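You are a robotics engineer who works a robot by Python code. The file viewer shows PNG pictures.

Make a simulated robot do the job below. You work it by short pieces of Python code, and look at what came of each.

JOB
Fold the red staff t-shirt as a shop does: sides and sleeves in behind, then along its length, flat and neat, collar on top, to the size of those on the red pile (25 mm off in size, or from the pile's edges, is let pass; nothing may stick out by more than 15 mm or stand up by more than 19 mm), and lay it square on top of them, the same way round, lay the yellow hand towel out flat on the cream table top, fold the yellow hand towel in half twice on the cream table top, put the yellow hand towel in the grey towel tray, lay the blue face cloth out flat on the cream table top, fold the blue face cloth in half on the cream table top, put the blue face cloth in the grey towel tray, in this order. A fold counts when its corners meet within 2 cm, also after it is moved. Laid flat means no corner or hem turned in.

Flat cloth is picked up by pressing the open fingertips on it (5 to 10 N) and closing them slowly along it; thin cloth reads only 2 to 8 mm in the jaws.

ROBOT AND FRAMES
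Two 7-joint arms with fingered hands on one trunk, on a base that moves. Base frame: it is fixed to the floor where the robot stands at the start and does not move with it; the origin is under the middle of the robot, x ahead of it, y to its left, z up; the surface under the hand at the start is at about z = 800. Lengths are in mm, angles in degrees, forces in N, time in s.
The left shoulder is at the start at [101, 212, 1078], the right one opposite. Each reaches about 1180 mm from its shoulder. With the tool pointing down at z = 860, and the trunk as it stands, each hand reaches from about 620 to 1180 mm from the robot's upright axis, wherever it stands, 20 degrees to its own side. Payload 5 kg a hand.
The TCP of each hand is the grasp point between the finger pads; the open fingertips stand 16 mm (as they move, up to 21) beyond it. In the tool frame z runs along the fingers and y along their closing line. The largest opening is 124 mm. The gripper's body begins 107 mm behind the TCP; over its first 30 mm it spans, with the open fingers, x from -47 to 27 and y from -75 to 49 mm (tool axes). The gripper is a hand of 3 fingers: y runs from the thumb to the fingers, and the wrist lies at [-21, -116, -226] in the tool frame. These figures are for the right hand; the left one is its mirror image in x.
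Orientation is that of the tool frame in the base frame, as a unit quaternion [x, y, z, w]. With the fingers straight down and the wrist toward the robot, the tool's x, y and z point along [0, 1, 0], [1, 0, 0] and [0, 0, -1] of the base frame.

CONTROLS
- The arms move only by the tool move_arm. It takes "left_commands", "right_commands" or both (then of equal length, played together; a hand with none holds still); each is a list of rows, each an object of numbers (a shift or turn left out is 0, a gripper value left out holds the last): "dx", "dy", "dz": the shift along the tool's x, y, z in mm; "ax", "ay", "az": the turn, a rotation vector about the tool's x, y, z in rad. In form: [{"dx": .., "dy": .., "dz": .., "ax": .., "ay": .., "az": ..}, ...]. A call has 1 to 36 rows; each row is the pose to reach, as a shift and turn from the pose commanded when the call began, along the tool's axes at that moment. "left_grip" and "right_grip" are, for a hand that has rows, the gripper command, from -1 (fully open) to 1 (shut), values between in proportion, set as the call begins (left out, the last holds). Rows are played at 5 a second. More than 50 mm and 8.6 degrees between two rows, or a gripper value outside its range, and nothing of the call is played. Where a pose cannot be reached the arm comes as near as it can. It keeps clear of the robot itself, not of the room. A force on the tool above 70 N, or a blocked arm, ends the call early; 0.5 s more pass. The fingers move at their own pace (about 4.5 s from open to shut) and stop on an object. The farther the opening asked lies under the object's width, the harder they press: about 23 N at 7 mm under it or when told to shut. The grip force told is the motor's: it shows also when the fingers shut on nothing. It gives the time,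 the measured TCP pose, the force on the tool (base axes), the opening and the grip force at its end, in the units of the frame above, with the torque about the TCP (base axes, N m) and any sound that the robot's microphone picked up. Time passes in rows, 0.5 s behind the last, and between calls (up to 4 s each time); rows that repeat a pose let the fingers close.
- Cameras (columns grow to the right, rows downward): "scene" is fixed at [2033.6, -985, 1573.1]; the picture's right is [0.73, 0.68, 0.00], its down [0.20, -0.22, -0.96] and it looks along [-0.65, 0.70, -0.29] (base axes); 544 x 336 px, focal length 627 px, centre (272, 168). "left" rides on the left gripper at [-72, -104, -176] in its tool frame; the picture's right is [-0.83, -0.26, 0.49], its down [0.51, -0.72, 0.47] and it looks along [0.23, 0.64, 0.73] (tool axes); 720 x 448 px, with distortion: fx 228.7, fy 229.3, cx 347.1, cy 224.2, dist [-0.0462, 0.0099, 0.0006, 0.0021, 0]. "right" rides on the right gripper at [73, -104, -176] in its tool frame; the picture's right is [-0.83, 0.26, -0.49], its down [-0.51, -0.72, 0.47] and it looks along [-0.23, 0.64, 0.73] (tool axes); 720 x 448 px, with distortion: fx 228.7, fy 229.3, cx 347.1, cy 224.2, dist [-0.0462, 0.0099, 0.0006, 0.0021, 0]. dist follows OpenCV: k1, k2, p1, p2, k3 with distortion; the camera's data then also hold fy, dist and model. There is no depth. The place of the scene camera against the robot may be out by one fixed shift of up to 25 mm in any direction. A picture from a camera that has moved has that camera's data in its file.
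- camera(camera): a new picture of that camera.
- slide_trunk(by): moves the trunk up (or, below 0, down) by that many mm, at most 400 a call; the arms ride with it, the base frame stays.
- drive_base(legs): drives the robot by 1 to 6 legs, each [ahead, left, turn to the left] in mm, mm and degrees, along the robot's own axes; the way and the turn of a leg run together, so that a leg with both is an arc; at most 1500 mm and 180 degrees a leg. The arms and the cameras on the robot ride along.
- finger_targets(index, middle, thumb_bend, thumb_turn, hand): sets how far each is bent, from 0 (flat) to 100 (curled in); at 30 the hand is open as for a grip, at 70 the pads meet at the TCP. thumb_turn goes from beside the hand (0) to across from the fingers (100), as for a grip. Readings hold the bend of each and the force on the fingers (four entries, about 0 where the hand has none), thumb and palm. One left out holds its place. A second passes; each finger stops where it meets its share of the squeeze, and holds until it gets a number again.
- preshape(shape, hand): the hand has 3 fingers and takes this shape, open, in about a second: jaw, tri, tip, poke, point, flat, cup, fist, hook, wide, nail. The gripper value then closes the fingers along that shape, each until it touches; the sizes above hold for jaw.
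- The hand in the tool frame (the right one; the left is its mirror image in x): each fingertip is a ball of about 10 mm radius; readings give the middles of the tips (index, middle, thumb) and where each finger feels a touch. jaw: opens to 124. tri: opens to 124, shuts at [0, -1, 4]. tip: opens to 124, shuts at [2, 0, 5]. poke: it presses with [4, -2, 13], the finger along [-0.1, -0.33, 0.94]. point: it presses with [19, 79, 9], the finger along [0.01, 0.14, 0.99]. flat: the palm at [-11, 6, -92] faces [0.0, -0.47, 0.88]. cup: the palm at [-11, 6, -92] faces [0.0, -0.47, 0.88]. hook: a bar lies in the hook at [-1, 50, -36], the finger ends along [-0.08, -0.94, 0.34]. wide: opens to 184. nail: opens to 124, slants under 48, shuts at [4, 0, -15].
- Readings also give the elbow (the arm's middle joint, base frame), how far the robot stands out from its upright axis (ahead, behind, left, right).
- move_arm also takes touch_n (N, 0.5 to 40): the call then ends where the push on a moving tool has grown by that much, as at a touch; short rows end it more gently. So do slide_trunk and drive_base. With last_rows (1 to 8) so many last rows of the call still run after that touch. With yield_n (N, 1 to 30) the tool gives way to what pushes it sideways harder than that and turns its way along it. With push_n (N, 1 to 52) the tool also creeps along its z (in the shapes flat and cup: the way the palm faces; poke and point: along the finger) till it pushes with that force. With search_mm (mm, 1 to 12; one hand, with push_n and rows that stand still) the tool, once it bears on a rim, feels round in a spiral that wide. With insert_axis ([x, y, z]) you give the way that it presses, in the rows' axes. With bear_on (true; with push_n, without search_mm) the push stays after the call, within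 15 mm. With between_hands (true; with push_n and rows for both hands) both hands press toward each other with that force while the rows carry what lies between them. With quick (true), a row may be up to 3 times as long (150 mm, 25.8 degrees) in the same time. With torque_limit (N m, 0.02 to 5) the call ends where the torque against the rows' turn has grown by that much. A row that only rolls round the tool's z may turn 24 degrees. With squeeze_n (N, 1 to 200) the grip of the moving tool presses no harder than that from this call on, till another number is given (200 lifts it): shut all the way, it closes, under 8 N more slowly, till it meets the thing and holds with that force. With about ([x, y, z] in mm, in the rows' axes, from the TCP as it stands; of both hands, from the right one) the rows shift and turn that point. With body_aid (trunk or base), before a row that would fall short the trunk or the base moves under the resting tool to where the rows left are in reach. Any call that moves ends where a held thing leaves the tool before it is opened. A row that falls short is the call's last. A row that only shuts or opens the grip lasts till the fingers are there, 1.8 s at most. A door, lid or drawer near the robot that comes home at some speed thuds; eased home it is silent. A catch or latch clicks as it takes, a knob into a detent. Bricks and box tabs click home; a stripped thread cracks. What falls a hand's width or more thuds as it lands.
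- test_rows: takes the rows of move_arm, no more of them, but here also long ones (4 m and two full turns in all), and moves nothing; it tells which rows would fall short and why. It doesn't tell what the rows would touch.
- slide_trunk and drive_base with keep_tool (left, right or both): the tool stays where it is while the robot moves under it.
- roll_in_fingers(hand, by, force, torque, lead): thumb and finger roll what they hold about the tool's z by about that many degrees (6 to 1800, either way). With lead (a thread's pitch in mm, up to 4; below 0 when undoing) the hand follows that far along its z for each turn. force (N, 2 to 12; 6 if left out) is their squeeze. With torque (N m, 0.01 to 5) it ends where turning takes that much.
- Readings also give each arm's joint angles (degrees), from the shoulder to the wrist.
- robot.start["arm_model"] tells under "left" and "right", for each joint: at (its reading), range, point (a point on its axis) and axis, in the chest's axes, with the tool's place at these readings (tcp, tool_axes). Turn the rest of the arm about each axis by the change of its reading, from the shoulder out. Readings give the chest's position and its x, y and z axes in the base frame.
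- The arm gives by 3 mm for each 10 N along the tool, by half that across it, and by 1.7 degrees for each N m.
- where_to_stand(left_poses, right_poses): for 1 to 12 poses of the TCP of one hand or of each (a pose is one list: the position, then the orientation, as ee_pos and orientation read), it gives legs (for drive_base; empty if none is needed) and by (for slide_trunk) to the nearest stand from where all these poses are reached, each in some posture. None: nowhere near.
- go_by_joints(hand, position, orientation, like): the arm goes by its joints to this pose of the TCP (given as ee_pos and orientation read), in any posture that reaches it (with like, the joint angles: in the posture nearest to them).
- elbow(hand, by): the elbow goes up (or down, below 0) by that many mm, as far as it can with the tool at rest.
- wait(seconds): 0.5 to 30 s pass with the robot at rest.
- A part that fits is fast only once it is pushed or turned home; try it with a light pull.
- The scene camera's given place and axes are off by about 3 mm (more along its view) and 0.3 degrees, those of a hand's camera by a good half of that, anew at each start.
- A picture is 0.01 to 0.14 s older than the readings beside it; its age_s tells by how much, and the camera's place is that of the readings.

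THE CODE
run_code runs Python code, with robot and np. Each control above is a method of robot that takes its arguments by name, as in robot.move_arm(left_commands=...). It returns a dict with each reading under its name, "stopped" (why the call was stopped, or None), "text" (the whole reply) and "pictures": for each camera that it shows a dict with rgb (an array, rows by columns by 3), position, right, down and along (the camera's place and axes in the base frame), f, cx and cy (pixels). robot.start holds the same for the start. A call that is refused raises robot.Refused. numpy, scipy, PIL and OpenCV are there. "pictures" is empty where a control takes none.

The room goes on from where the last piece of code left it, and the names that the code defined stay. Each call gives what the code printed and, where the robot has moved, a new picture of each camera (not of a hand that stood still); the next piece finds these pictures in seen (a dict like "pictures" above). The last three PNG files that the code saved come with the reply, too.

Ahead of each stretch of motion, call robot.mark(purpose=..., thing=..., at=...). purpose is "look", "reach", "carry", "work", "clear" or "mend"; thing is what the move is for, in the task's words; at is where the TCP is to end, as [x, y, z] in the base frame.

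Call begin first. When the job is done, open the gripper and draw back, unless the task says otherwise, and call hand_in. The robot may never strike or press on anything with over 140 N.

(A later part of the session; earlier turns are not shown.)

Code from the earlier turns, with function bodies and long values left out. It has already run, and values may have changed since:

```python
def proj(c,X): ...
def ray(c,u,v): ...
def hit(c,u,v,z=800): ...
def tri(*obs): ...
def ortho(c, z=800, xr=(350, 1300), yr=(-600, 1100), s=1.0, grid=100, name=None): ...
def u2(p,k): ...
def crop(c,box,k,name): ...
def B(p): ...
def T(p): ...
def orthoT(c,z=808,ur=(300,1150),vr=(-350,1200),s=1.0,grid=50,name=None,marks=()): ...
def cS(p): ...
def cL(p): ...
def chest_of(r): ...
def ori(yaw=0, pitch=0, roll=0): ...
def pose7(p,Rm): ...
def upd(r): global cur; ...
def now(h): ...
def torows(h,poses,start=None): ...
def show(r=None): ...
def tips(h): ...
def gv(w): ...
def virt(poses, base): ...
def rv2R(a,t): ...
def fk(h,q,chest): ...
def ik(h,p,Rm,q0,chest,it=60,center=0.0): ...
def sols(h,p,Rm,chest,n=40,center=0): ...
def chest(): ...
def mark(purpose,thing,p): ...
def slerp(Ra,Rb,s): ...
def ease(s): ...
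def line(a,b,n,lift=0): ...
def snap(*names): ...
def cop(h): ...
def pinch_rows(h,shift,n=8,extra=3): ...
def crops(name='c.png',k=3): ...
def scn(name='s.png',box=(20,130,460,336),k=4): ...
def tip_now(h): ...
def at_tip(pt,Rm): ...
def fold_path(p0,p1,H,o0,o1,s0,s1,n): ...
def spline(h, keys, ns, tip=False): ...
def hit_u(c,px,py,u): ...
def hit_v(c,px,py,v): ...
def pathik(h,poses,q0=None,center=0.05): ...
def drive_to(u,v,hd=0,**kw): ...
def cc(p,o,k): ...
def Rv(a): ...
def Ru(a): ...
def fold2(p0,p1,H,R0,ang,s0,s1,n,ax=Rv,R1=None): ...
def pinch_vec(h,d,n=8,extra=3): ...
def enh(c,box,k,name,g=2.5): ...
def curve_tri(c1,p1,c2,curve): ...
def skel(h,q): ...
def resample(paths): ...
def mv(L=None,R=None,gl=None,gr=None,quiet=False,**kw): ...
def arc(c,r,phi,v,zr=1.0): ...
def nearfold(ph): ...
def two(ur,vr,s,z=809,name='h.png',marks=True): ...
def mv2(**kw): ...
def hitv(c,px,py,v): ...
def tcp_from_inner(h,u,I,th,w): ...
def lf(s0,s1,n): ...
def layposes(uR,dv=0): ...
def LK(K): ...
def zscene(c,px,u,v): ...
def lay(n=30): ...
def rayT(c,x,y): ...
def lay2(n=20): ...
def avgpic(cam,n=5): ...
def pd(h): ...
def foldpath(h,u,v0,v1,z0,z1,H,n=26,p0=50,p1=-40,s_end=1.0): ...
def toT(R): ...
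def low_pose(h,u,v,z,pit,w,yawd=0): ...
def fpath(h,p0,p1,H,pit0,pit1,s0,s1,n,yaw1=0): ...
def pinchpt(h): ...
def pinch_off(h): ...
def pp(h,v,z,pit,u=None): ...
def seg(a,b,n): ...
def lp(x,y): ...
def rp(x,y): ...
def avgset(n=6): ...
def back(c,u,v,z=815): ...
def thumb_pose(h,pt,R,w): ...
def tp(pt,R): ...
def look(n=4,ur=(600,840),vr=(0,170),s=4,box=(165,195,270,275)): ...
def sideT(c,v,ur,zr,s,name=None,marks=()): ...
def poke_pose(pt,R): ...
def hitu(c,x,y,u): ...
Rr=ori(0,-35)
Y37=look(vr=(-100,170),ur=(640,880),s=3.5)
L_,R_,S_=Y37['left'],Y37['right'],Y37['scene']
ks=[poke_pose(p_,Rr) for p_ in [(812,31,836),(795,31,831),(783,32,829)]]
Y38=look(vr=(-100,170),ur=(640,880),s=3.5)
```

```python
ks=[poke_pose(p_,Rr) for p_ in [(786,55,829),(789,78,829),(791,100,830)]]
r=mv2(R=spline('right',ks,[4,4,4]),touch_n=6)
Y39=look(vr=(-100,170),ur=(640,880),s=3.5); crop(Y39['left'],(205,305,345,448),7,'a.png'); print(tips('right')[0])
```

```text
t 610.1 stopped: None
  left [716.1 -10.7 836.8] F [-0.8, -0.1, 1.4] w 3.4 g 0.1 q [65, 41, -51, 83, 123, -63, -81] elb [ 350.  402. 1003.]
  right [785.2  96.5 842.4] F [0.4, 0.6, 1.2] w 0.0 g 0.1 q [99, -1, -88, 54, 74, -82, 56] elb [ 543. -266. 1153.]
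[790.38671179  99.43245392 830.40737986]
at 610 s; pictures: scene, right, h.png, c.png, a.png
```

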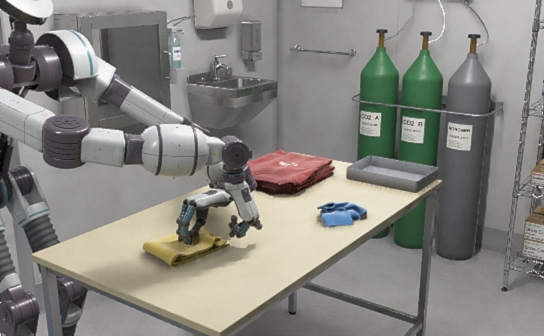

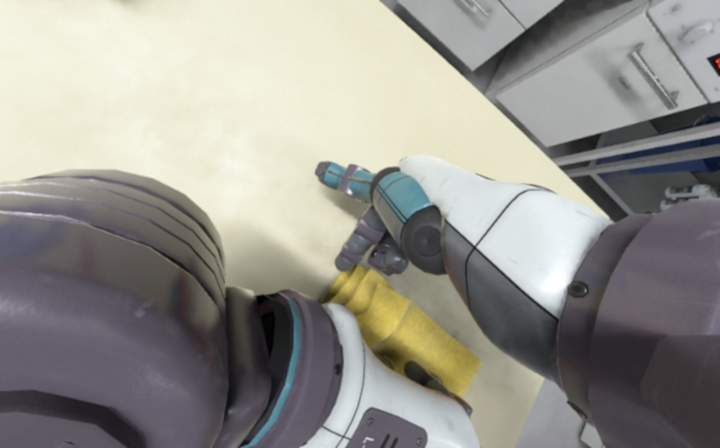

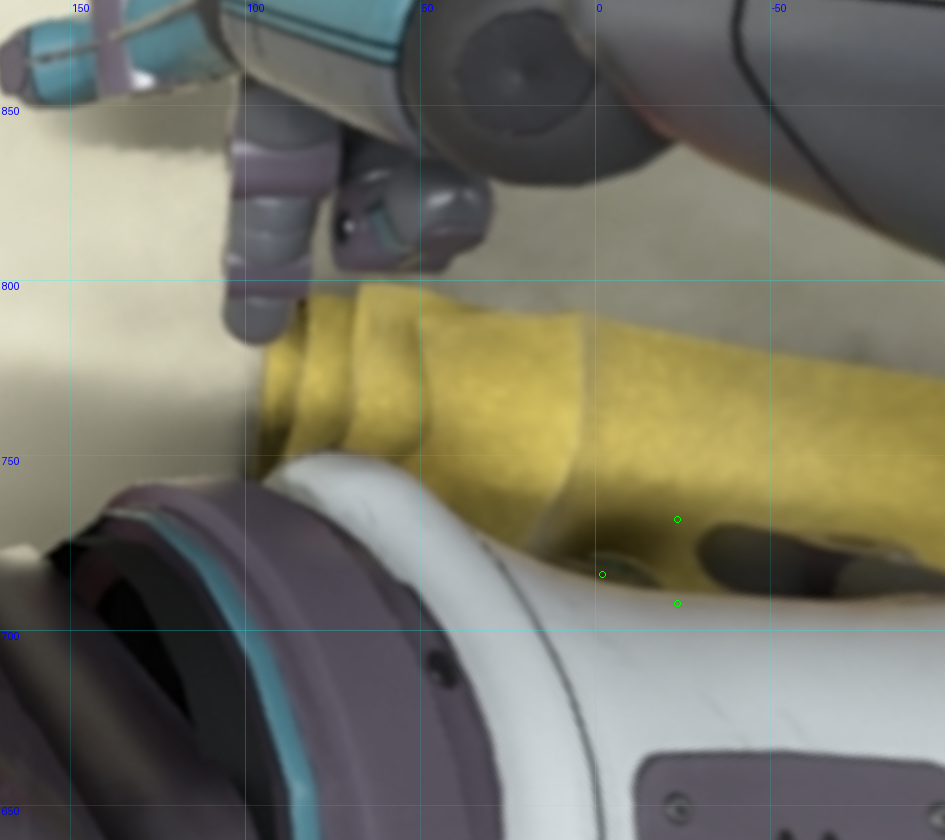

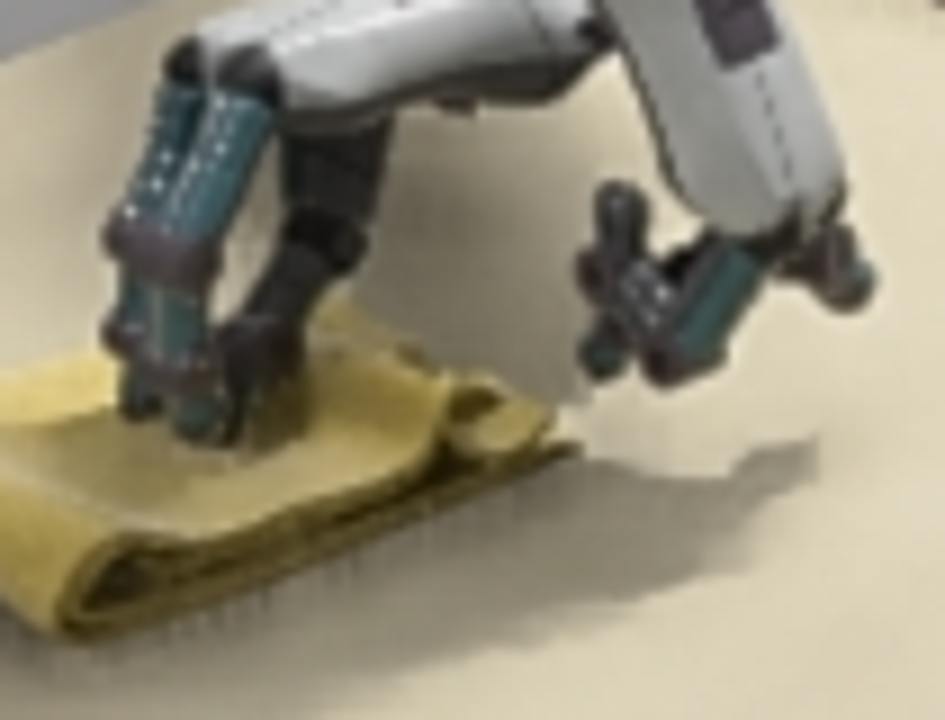

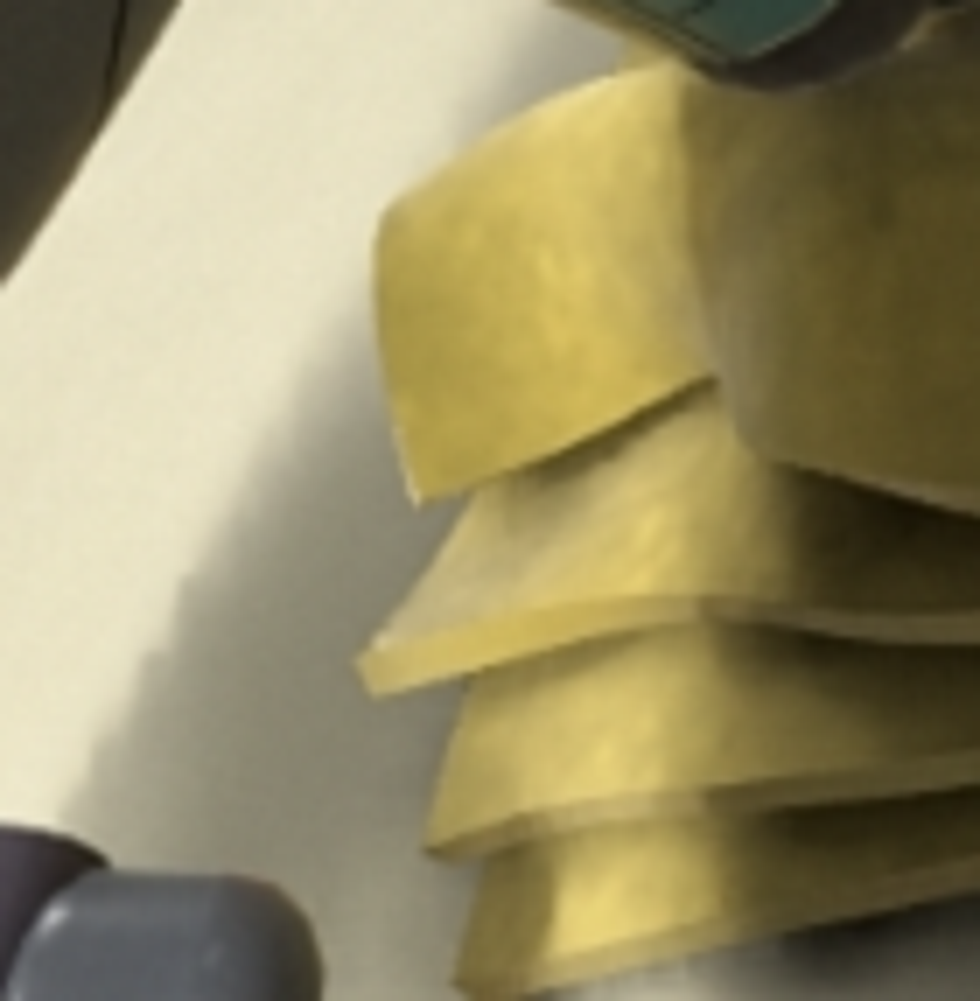

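```python
ks=[poke_pose(p_,Rr) for p_ in [(790,98,852),(784,55,872),(779,14,866),(779,22,852),(779,33,839),(779,42,826)]]
mark('mend','yellow hand towel: press the ridge flat',ks[-1][0])
r=mv(R=spline('right',ks,[2,3,3,3,3,3]),touch_n=4)
Y40=look(vr=(-100,170),ur=(640,880),s=3.5); crop(Y40['left'],(205,305,345,448),7,'a.png'); print(tips('right')[0])
```

```text
t 617.2 stopped: None
  left [715.3 -11.2 836.5] F [0.0, 0.0, 0.7] w 4.6 g 0.1 q [65, 41, -51, 83, 122, -63, -81] elb [ 349.  402. 1003.]
  right [773.   38.9 838.6] F [0.4, 0.0, 1.9] w 0.0 g 0.2 q [98, 6, -87, 63, 74, -83, 57] elb [ 543. -332. 1147.]
[774.65987989  43.32007724 830.77732152]
at 617 s; pictures: scene, right, h.png, c.png, a.png
```

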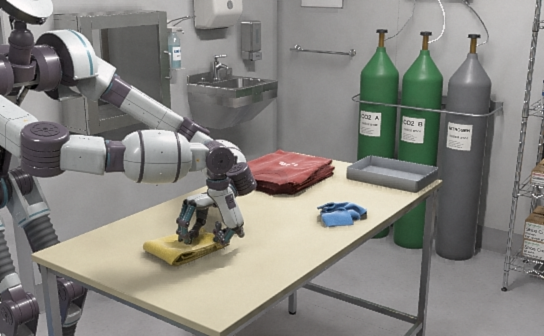

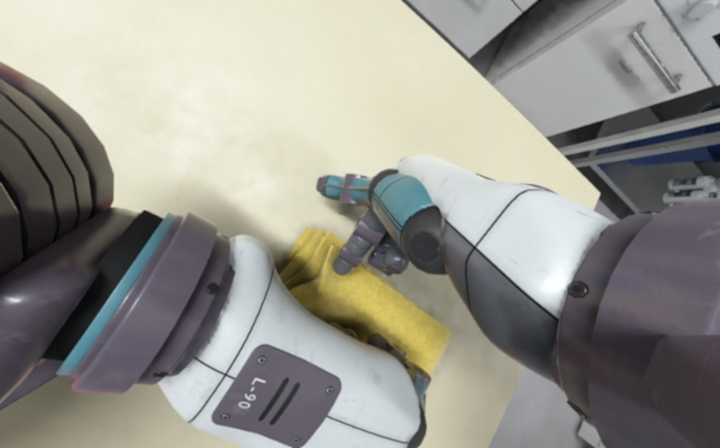

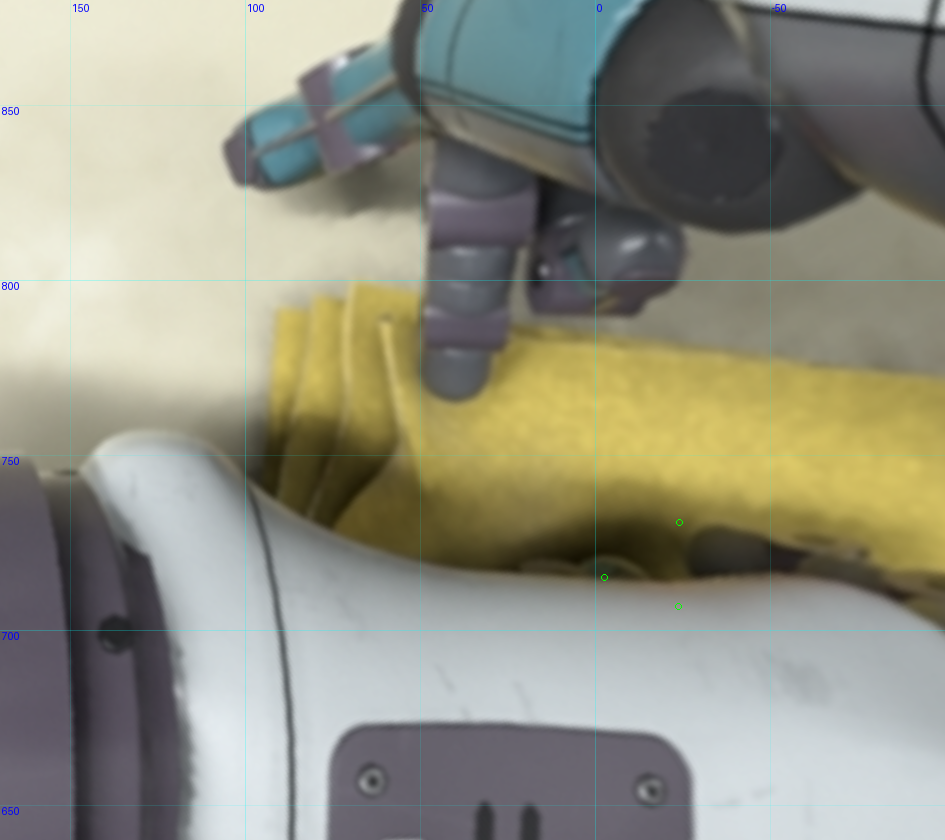

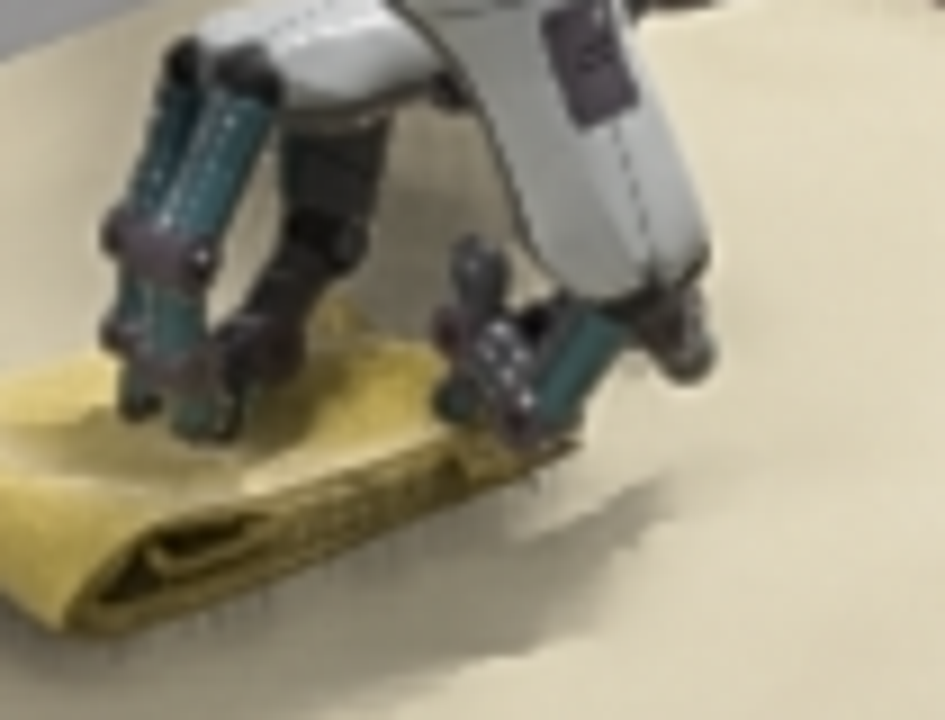

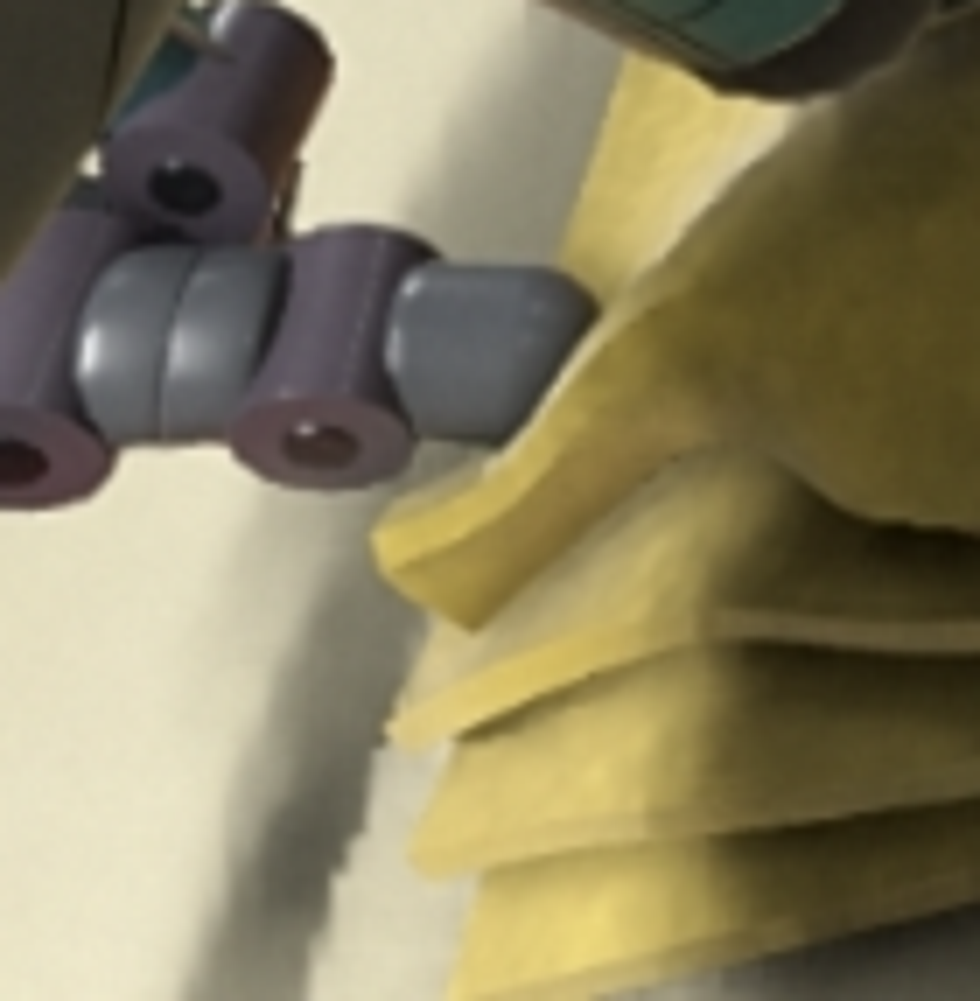

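```python
ks=[poke_pose(p_,Rr) for p_ in [(783,38,848),(822,42,862)]]
r=mv(R=spline('right',ks,[3,4]))
Y41=look(vr=(-100,170),ur=(640,880),s=3.5,box=(135,205,250,275)); crop(Y41['left'],(215,305,445,448),5,'a.png'); print(tips('right')[0])
```

```text
t 619.2 stopped: None
  left [715.2 -11.1 836.4] F [-0.2, -0.3, 0.6] w 5.9 g 0.1 q [65, 41, -51, 83, 122, -63, -81] elb [ 349.  402. 1003.]
  right [820.7  37.8 869.8] F [0.2, 0.4, 1.3] w 0.0 g 0.1 q [101, 3, -86, 53, 76, -83, 51] elb [ 548. -301. 1168.]
[824.9718786   40.15320509 859.43871044]
at 619 s; pictures: scene, right, h.png, c.png, a.png
```

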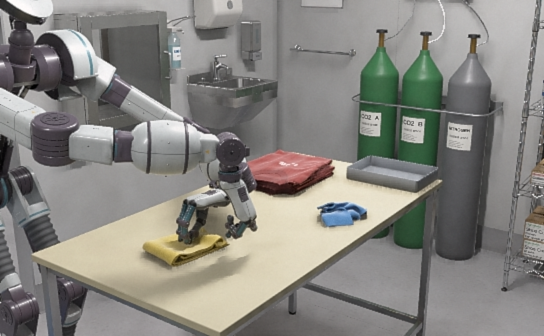

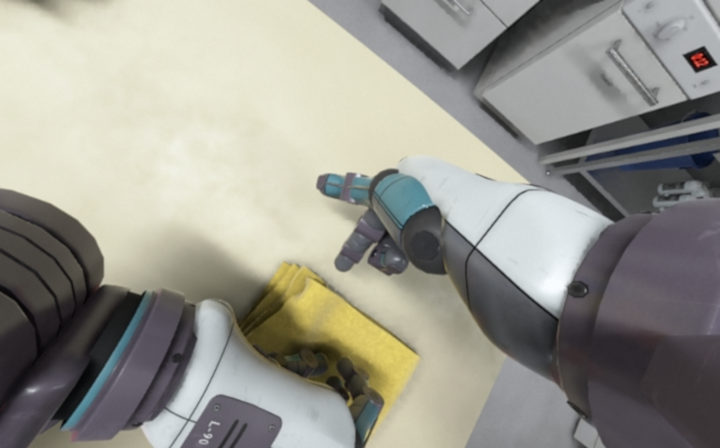

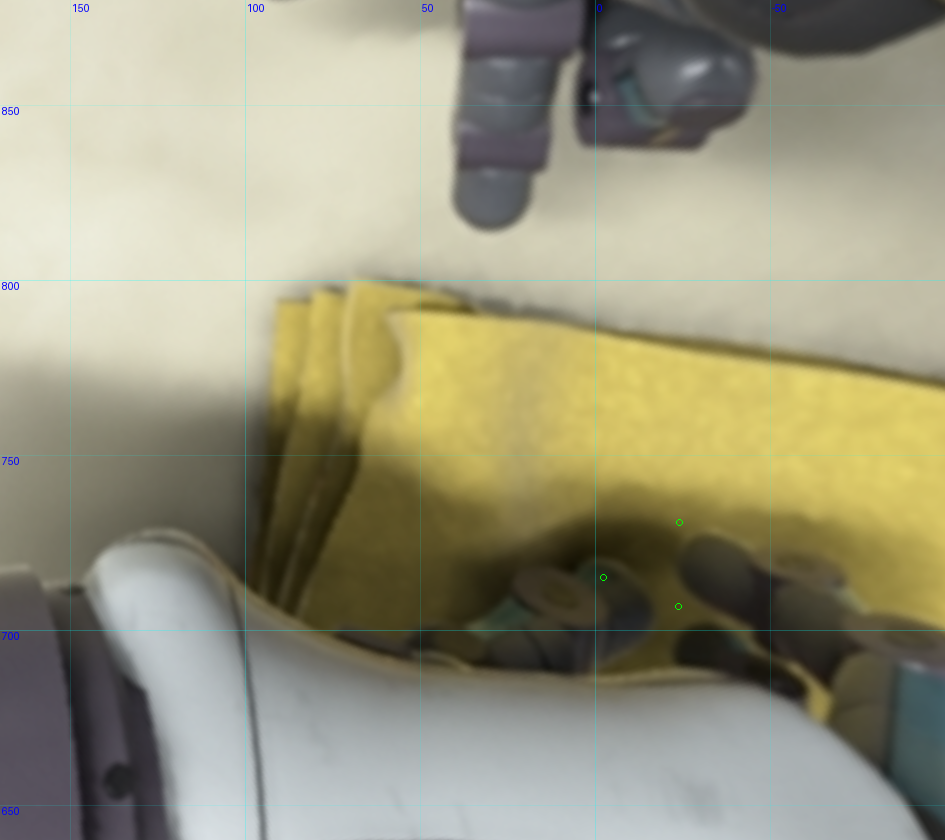

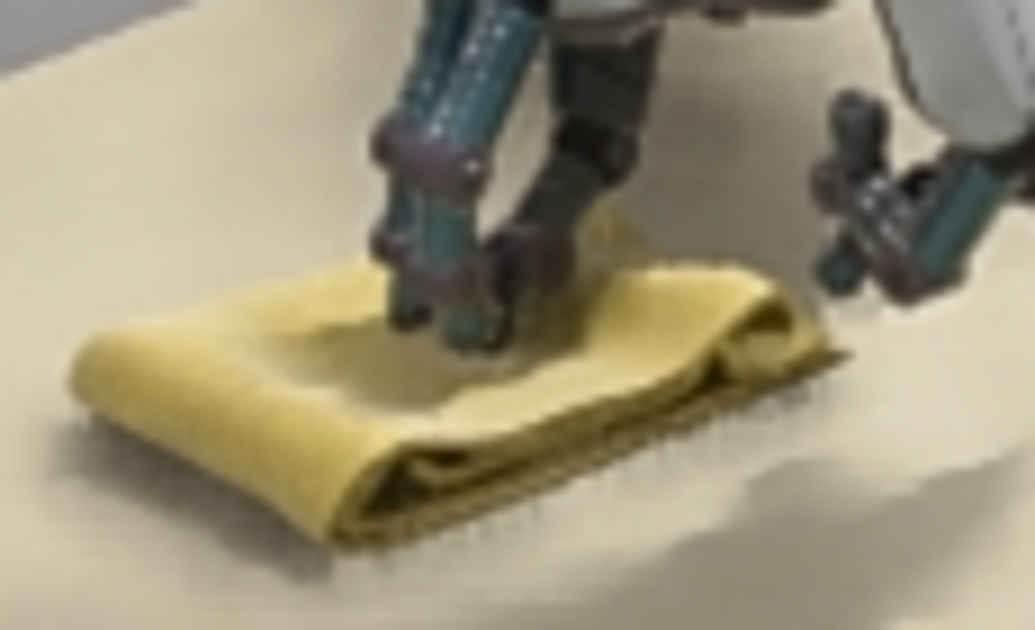

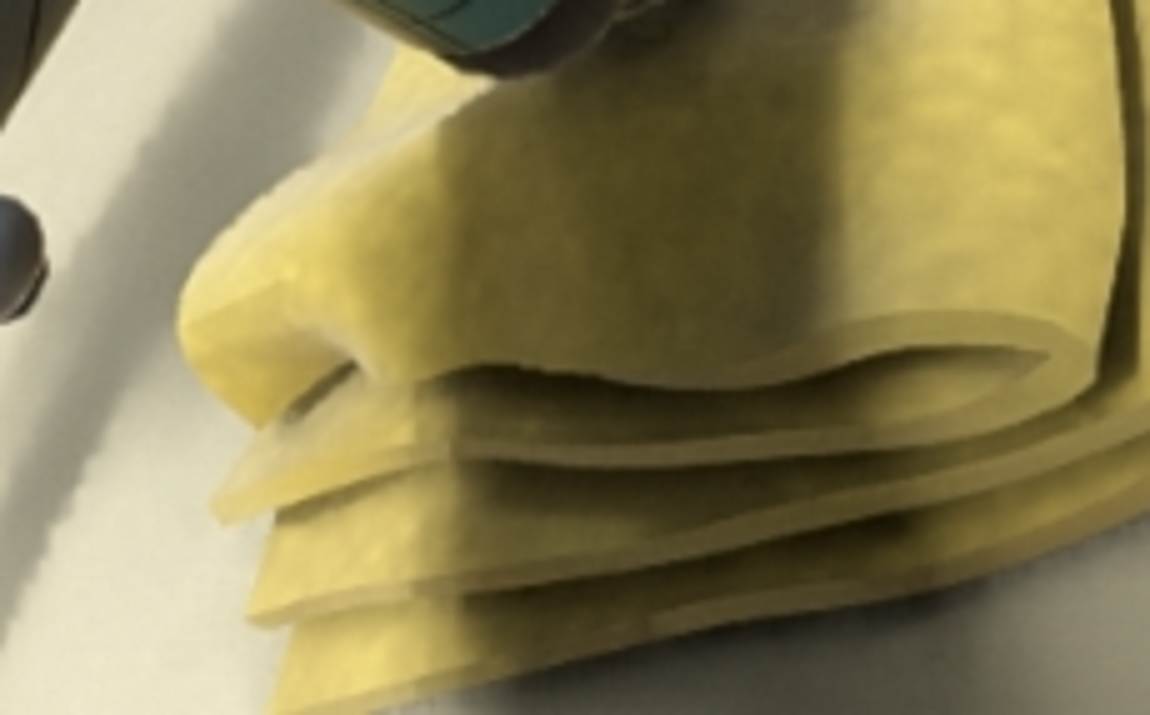

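```python
crop(Y41['scene'],(200,225,240,255),24,'c.png')
L_,R_=Y41['left'],Y41['right']
print('tip of top corner',[T(hit(L_,215+262/5,305+428/5,z)).round(0) for z in (818,822,826)])
ks=[poke_pose(p_,Rr) for p_ in [(812,39,834),(799,39,829),(789,39,828)]]
mark('mend','yellow hand towel: smooth the corner out',poke_pose((790,100,832),Rr)[0])
r=mv2(R=spline('right',ks,[3,2,2]),touch_n=6)
Y42=look(vr=(-100,170),ur=(640,880),s=3.5); crop(Y42['left'],(205,305,345,448),7,'a.png'); print(tips('right')[0])
```

```text
tip of top corner [array([800.,  59., 818.]), array([794.,  63., 822.]), array([789.,  67., 826.])]
t 621.9 stopped: None
  left [715.2 -11.1 836.4] F [-0.3, 0.1, 0.8] w 4.0 g 0.0 q [65, 41, -51, 83, 122, -63, -81] elb [ 349.  403. 1003.]
  right [784.7  36.1 838.3] F [0.5, 0.4, 1.1] w 0.0 g 0.0 q [99, 6, -88, 61, 75, -82, 56] elb [ 543. -325. 1150.]
[791.80589426  39.33764641 825.45802628]
at 622 s; pictures: scene, right, h.png, c.png, a.png
```

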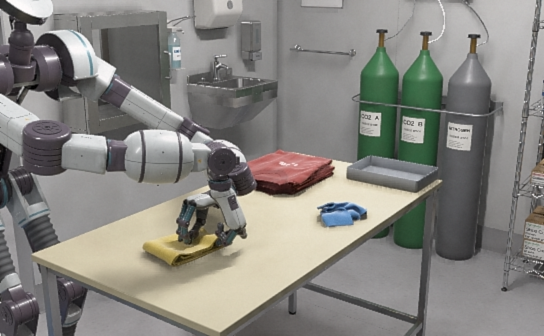

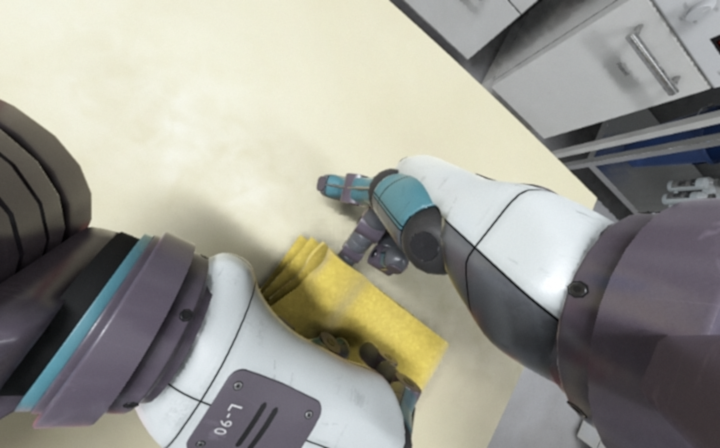

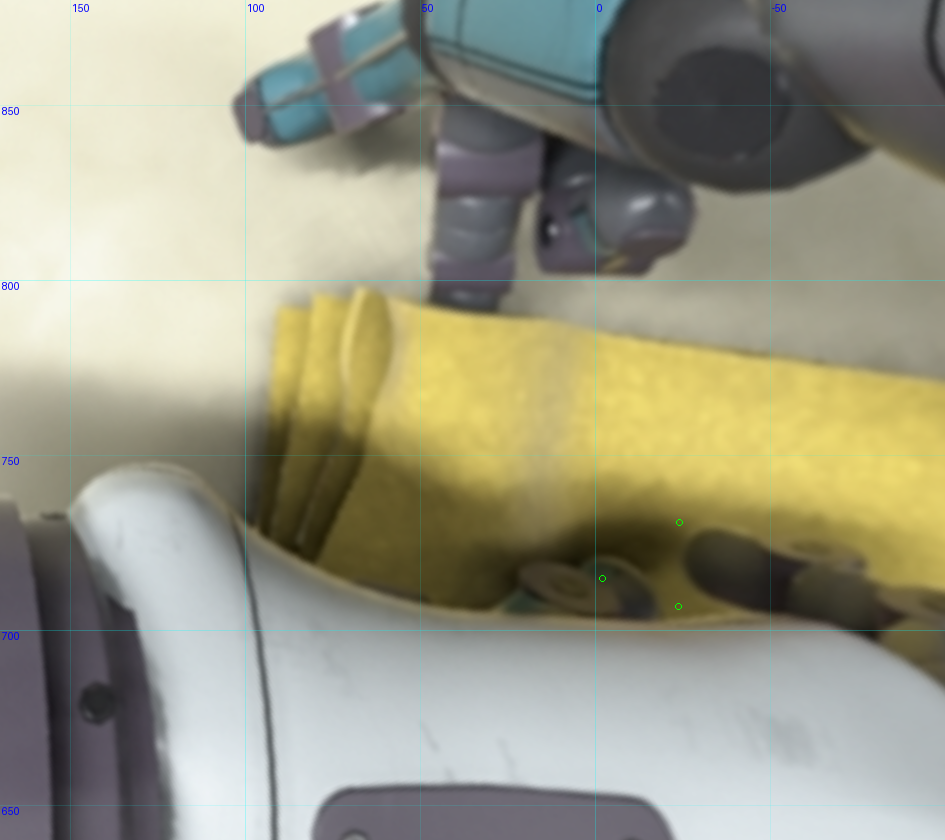

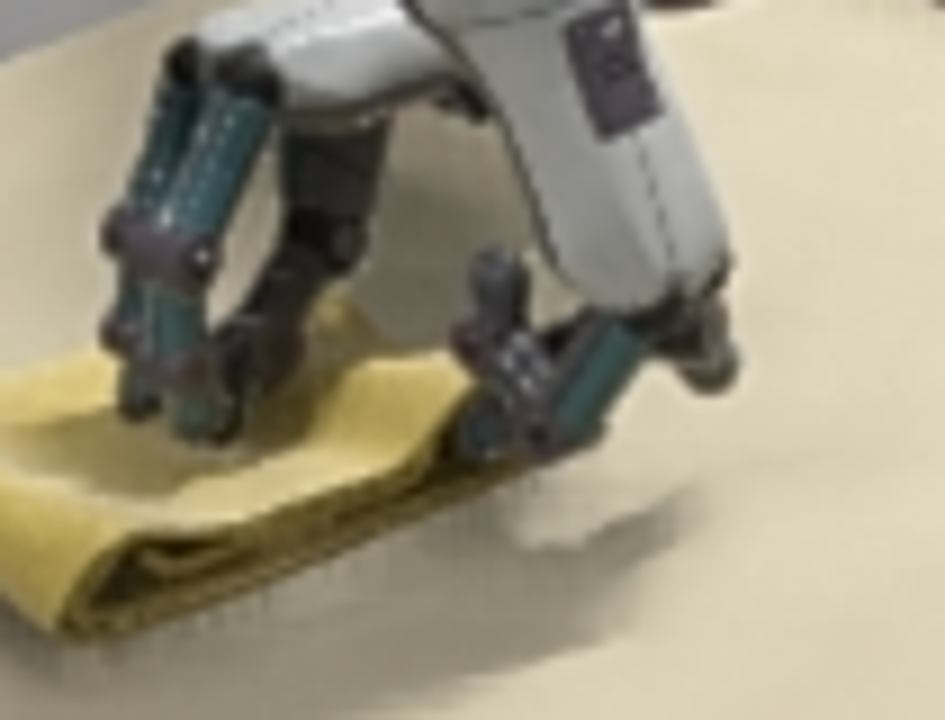

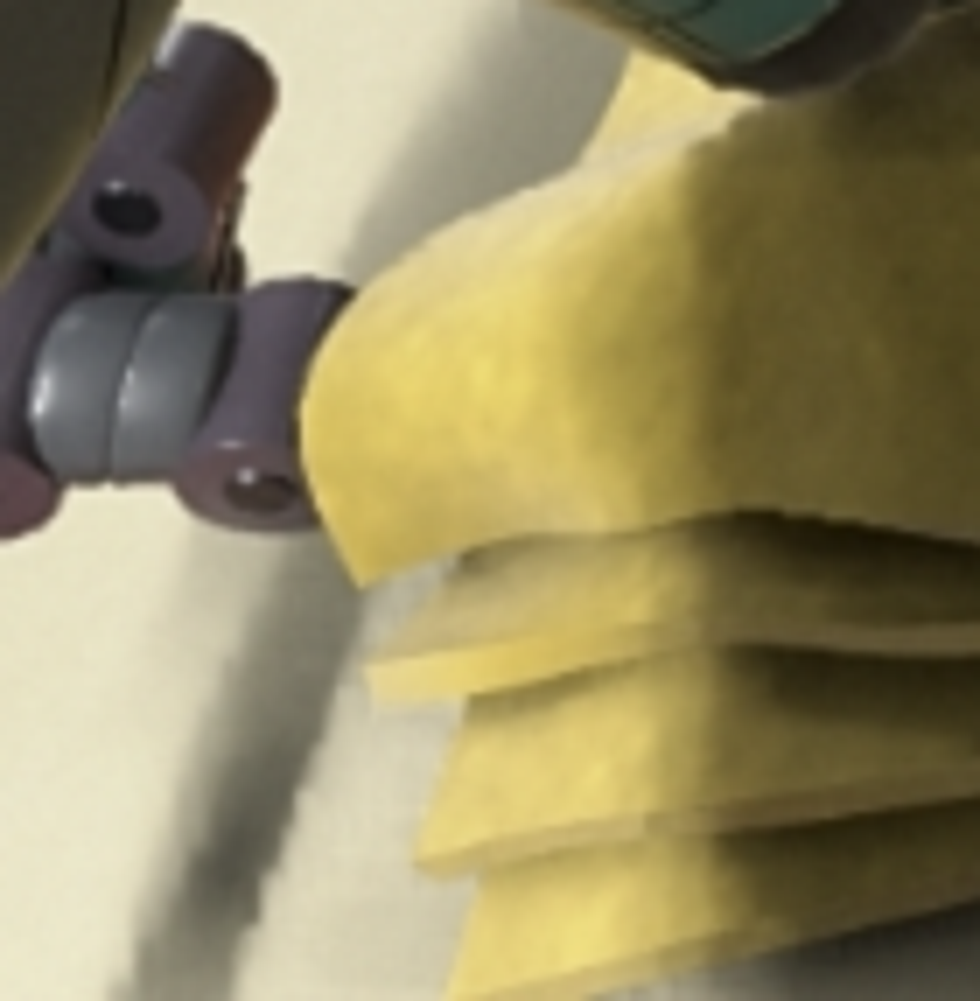

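```python
ks=[poke_pose(p_,Rr) for p_ in [(790,62,826),(790,85,828),(791,108,833)]]
r=mv2(R=spline('right',ks,[4,4,4]),touch_n=6)
Y43=look(vr=(-100,170),ur=(640,880),s=3.5); crop(Y43['left'],(205,305,345,448),7,'a.png'); print(tips('right')[0])
```

```text
t 625.4 stopped: None
  left [715.2 -11.1 836.4] F [-0.5, 0.3, 0.9] w 4.4 g 0.1 q [65, 41, -51, 83, 122, -63, -81] elb [ 349.  402. 1003.]
  right [783.4 104.9 845.1] F [0.2, 0.3, 1.1] w 0.0 g 0.0 q [99, -3, -88, 52, 75, -82, 55] elb [ 541. -256. 1155.]
[788.3263576  108.53889259 832.30411914]
at 625 s; pictures: scene, right, h.png, c.png, a.png
```

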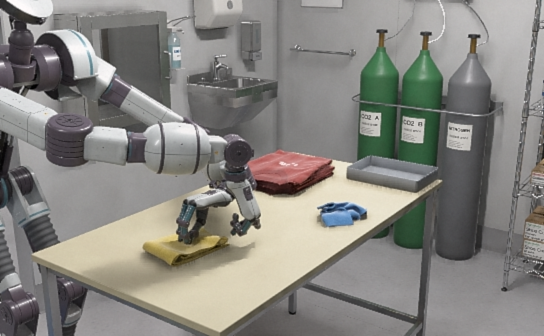

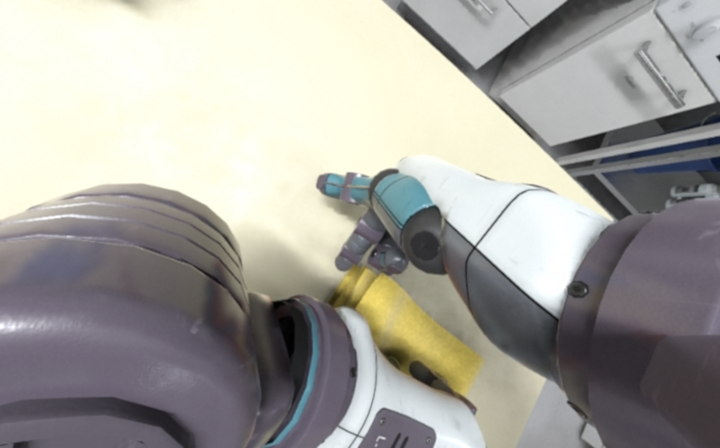

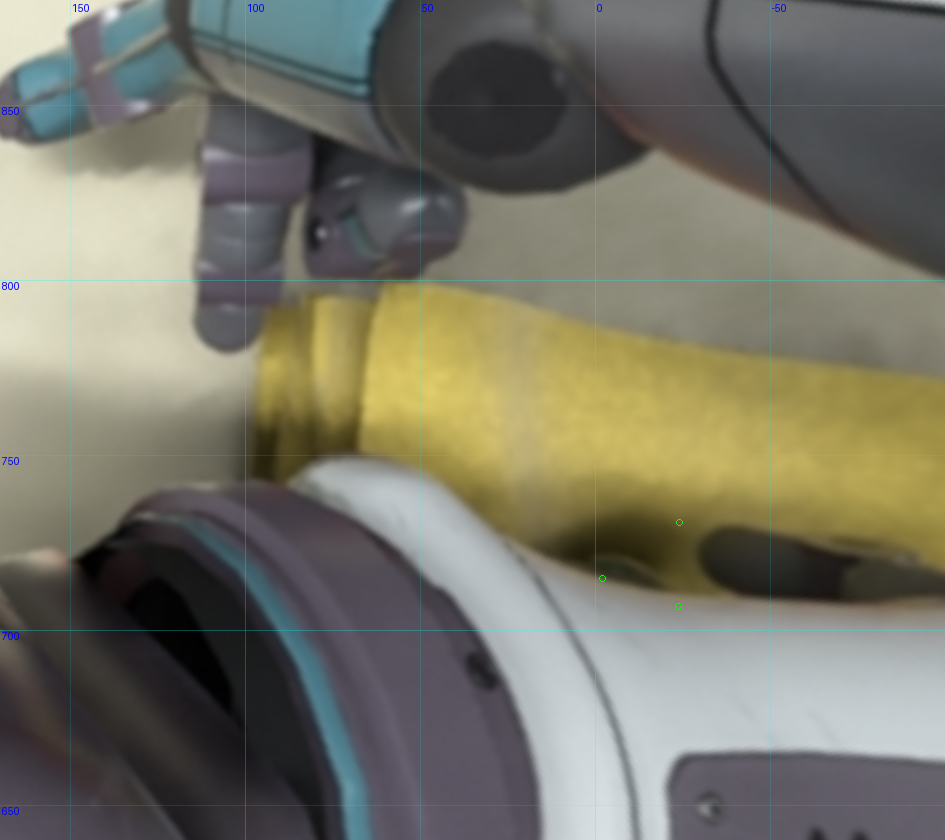

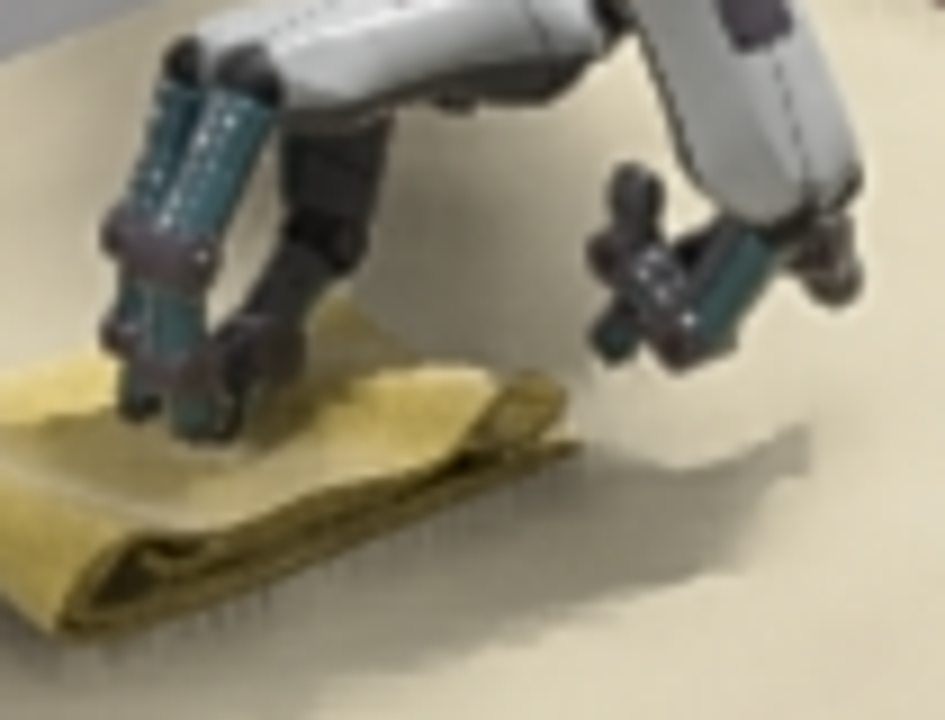

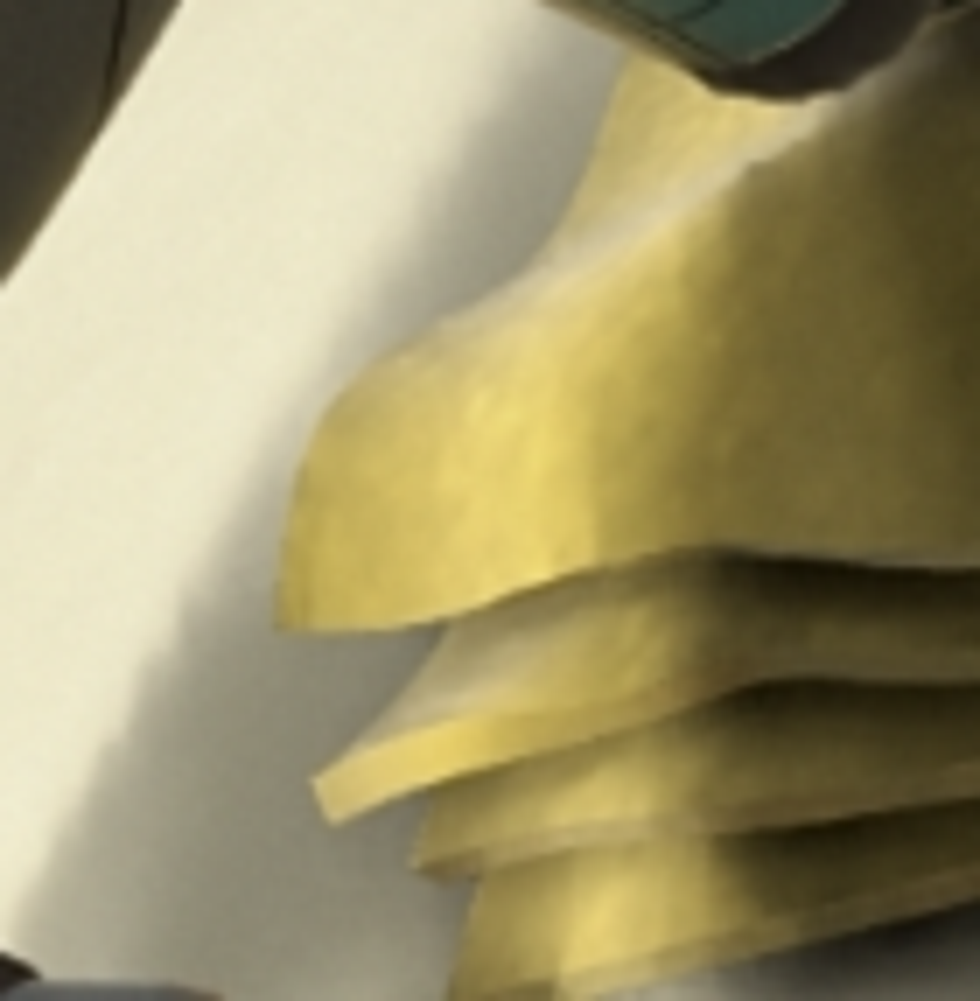

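```python
L_,R_=Y43['left'],Y43['right']
for n,l,uv in [('top',(205+277/7,305+628/7),(799.5,61.5)),('2nd',(205+325/7,305+803/7),(795.5,80.5)),('3rd',(205+420/7,305+868/7),(796,83))]:
    r_=back(R_,*uv); X,res=tri((L_,*l),(R_,*r_)); print(n,T(X).round(1),res)
crop(R_,(335,250,415,330),12,'h.png');
```

```text
top [799.6  71.8 835.8] [np.float64(0.1), np.float64(0.1)]
2nd [795.5  84.4 826.2] [np.float64(0.7), np.float64(0.7)]
3rd [796.   82.5 812.9] [np.float64(0.3), np.float64(0.3)]
at 625 s; pictures: h.png
```

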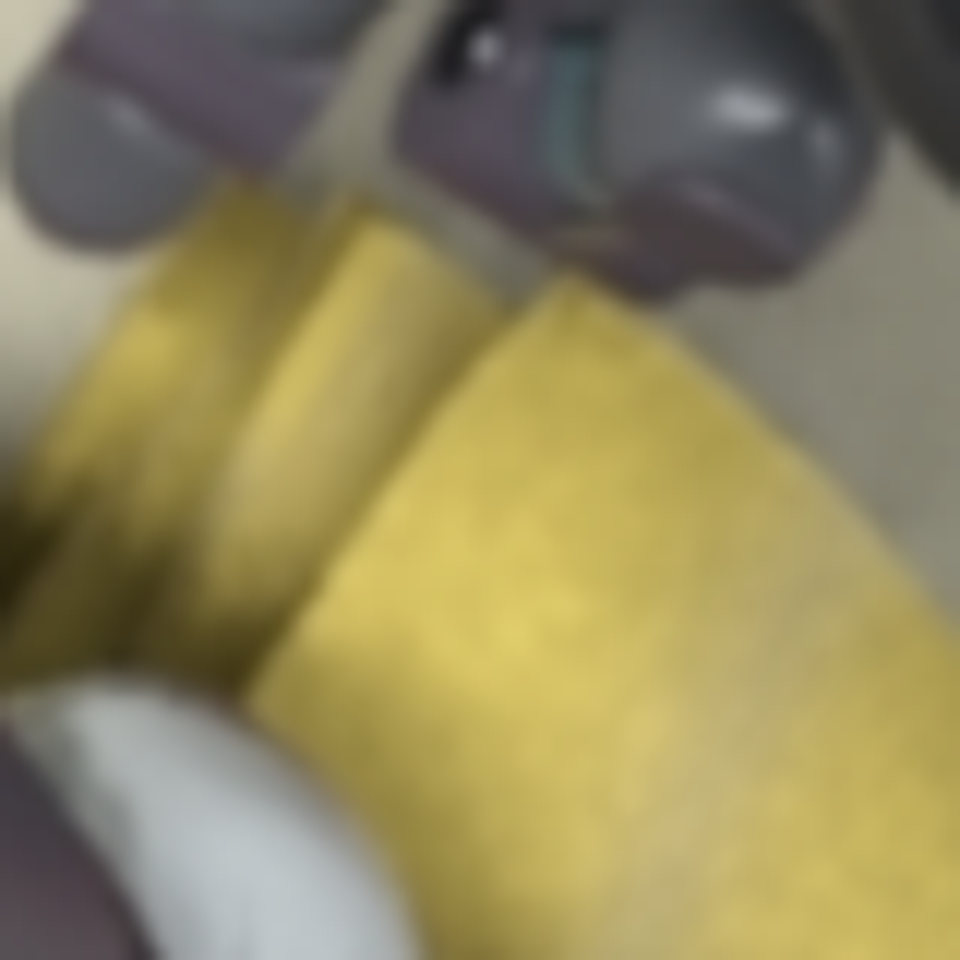

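```python
ks=[poke_pose(p_,Rr) for p_ in [(790,104,858),(787,70,870),(786,57,864),(786,60,850),(786,68,825)]]
mark('mend','yellow hand towel: pat the corners down',ks[-1][0])
r=mv(R=spline('right',ks,[3,3,2,2,5]),touch_n=4)
print(tips('right')[0])
ks=[poke_pose(p_,Rr) for p_ in [(790,69,845),(830,50,865)]]
r=mv(R=spline('right',ks,[3,4]))
Y44=look(vr=(-100,170),ur=(640,880),s=3.5); crop(Y44['left'],(205,305,345,448),7,'a.png')
```

```text
t 630.8 stopped: None
  left [715.3 -11.2 836.4] F [-0.3, 0.5, 0.6] w 5.3 g 0.1 q [65, 41, -51, 83, 122, -63, -81] elb [ 349.  402. 1003.]
  right [781.1  64.2 838.3] F [0.3, 0.5, 1.1] w 0.0 g 0.1 q [99, 3, -88, 59, 74, -82, 57] elb [ 544. -304. 1151.]
[785.57758386  67.30800109 827.12420295]
t 632.7 stopped: None
  left [715.2 -11.1 836.5] F [-0.4, 0.0, 0.9] w 4.0 g 0.0 q [65, 41, -51, 83, 122, -63, -81] elb [ 349.  402. 1003.]
  right [825.7  47.5 875.9] F [0.2, 0.4, 0.9] w 0.0 g 0.2 q [101, 1, -86, 51, 76, -84, 50] elb [ 549. -285. 1173.]
at 633 s; pictures: scene, right, h.png, c.png, a.png
```

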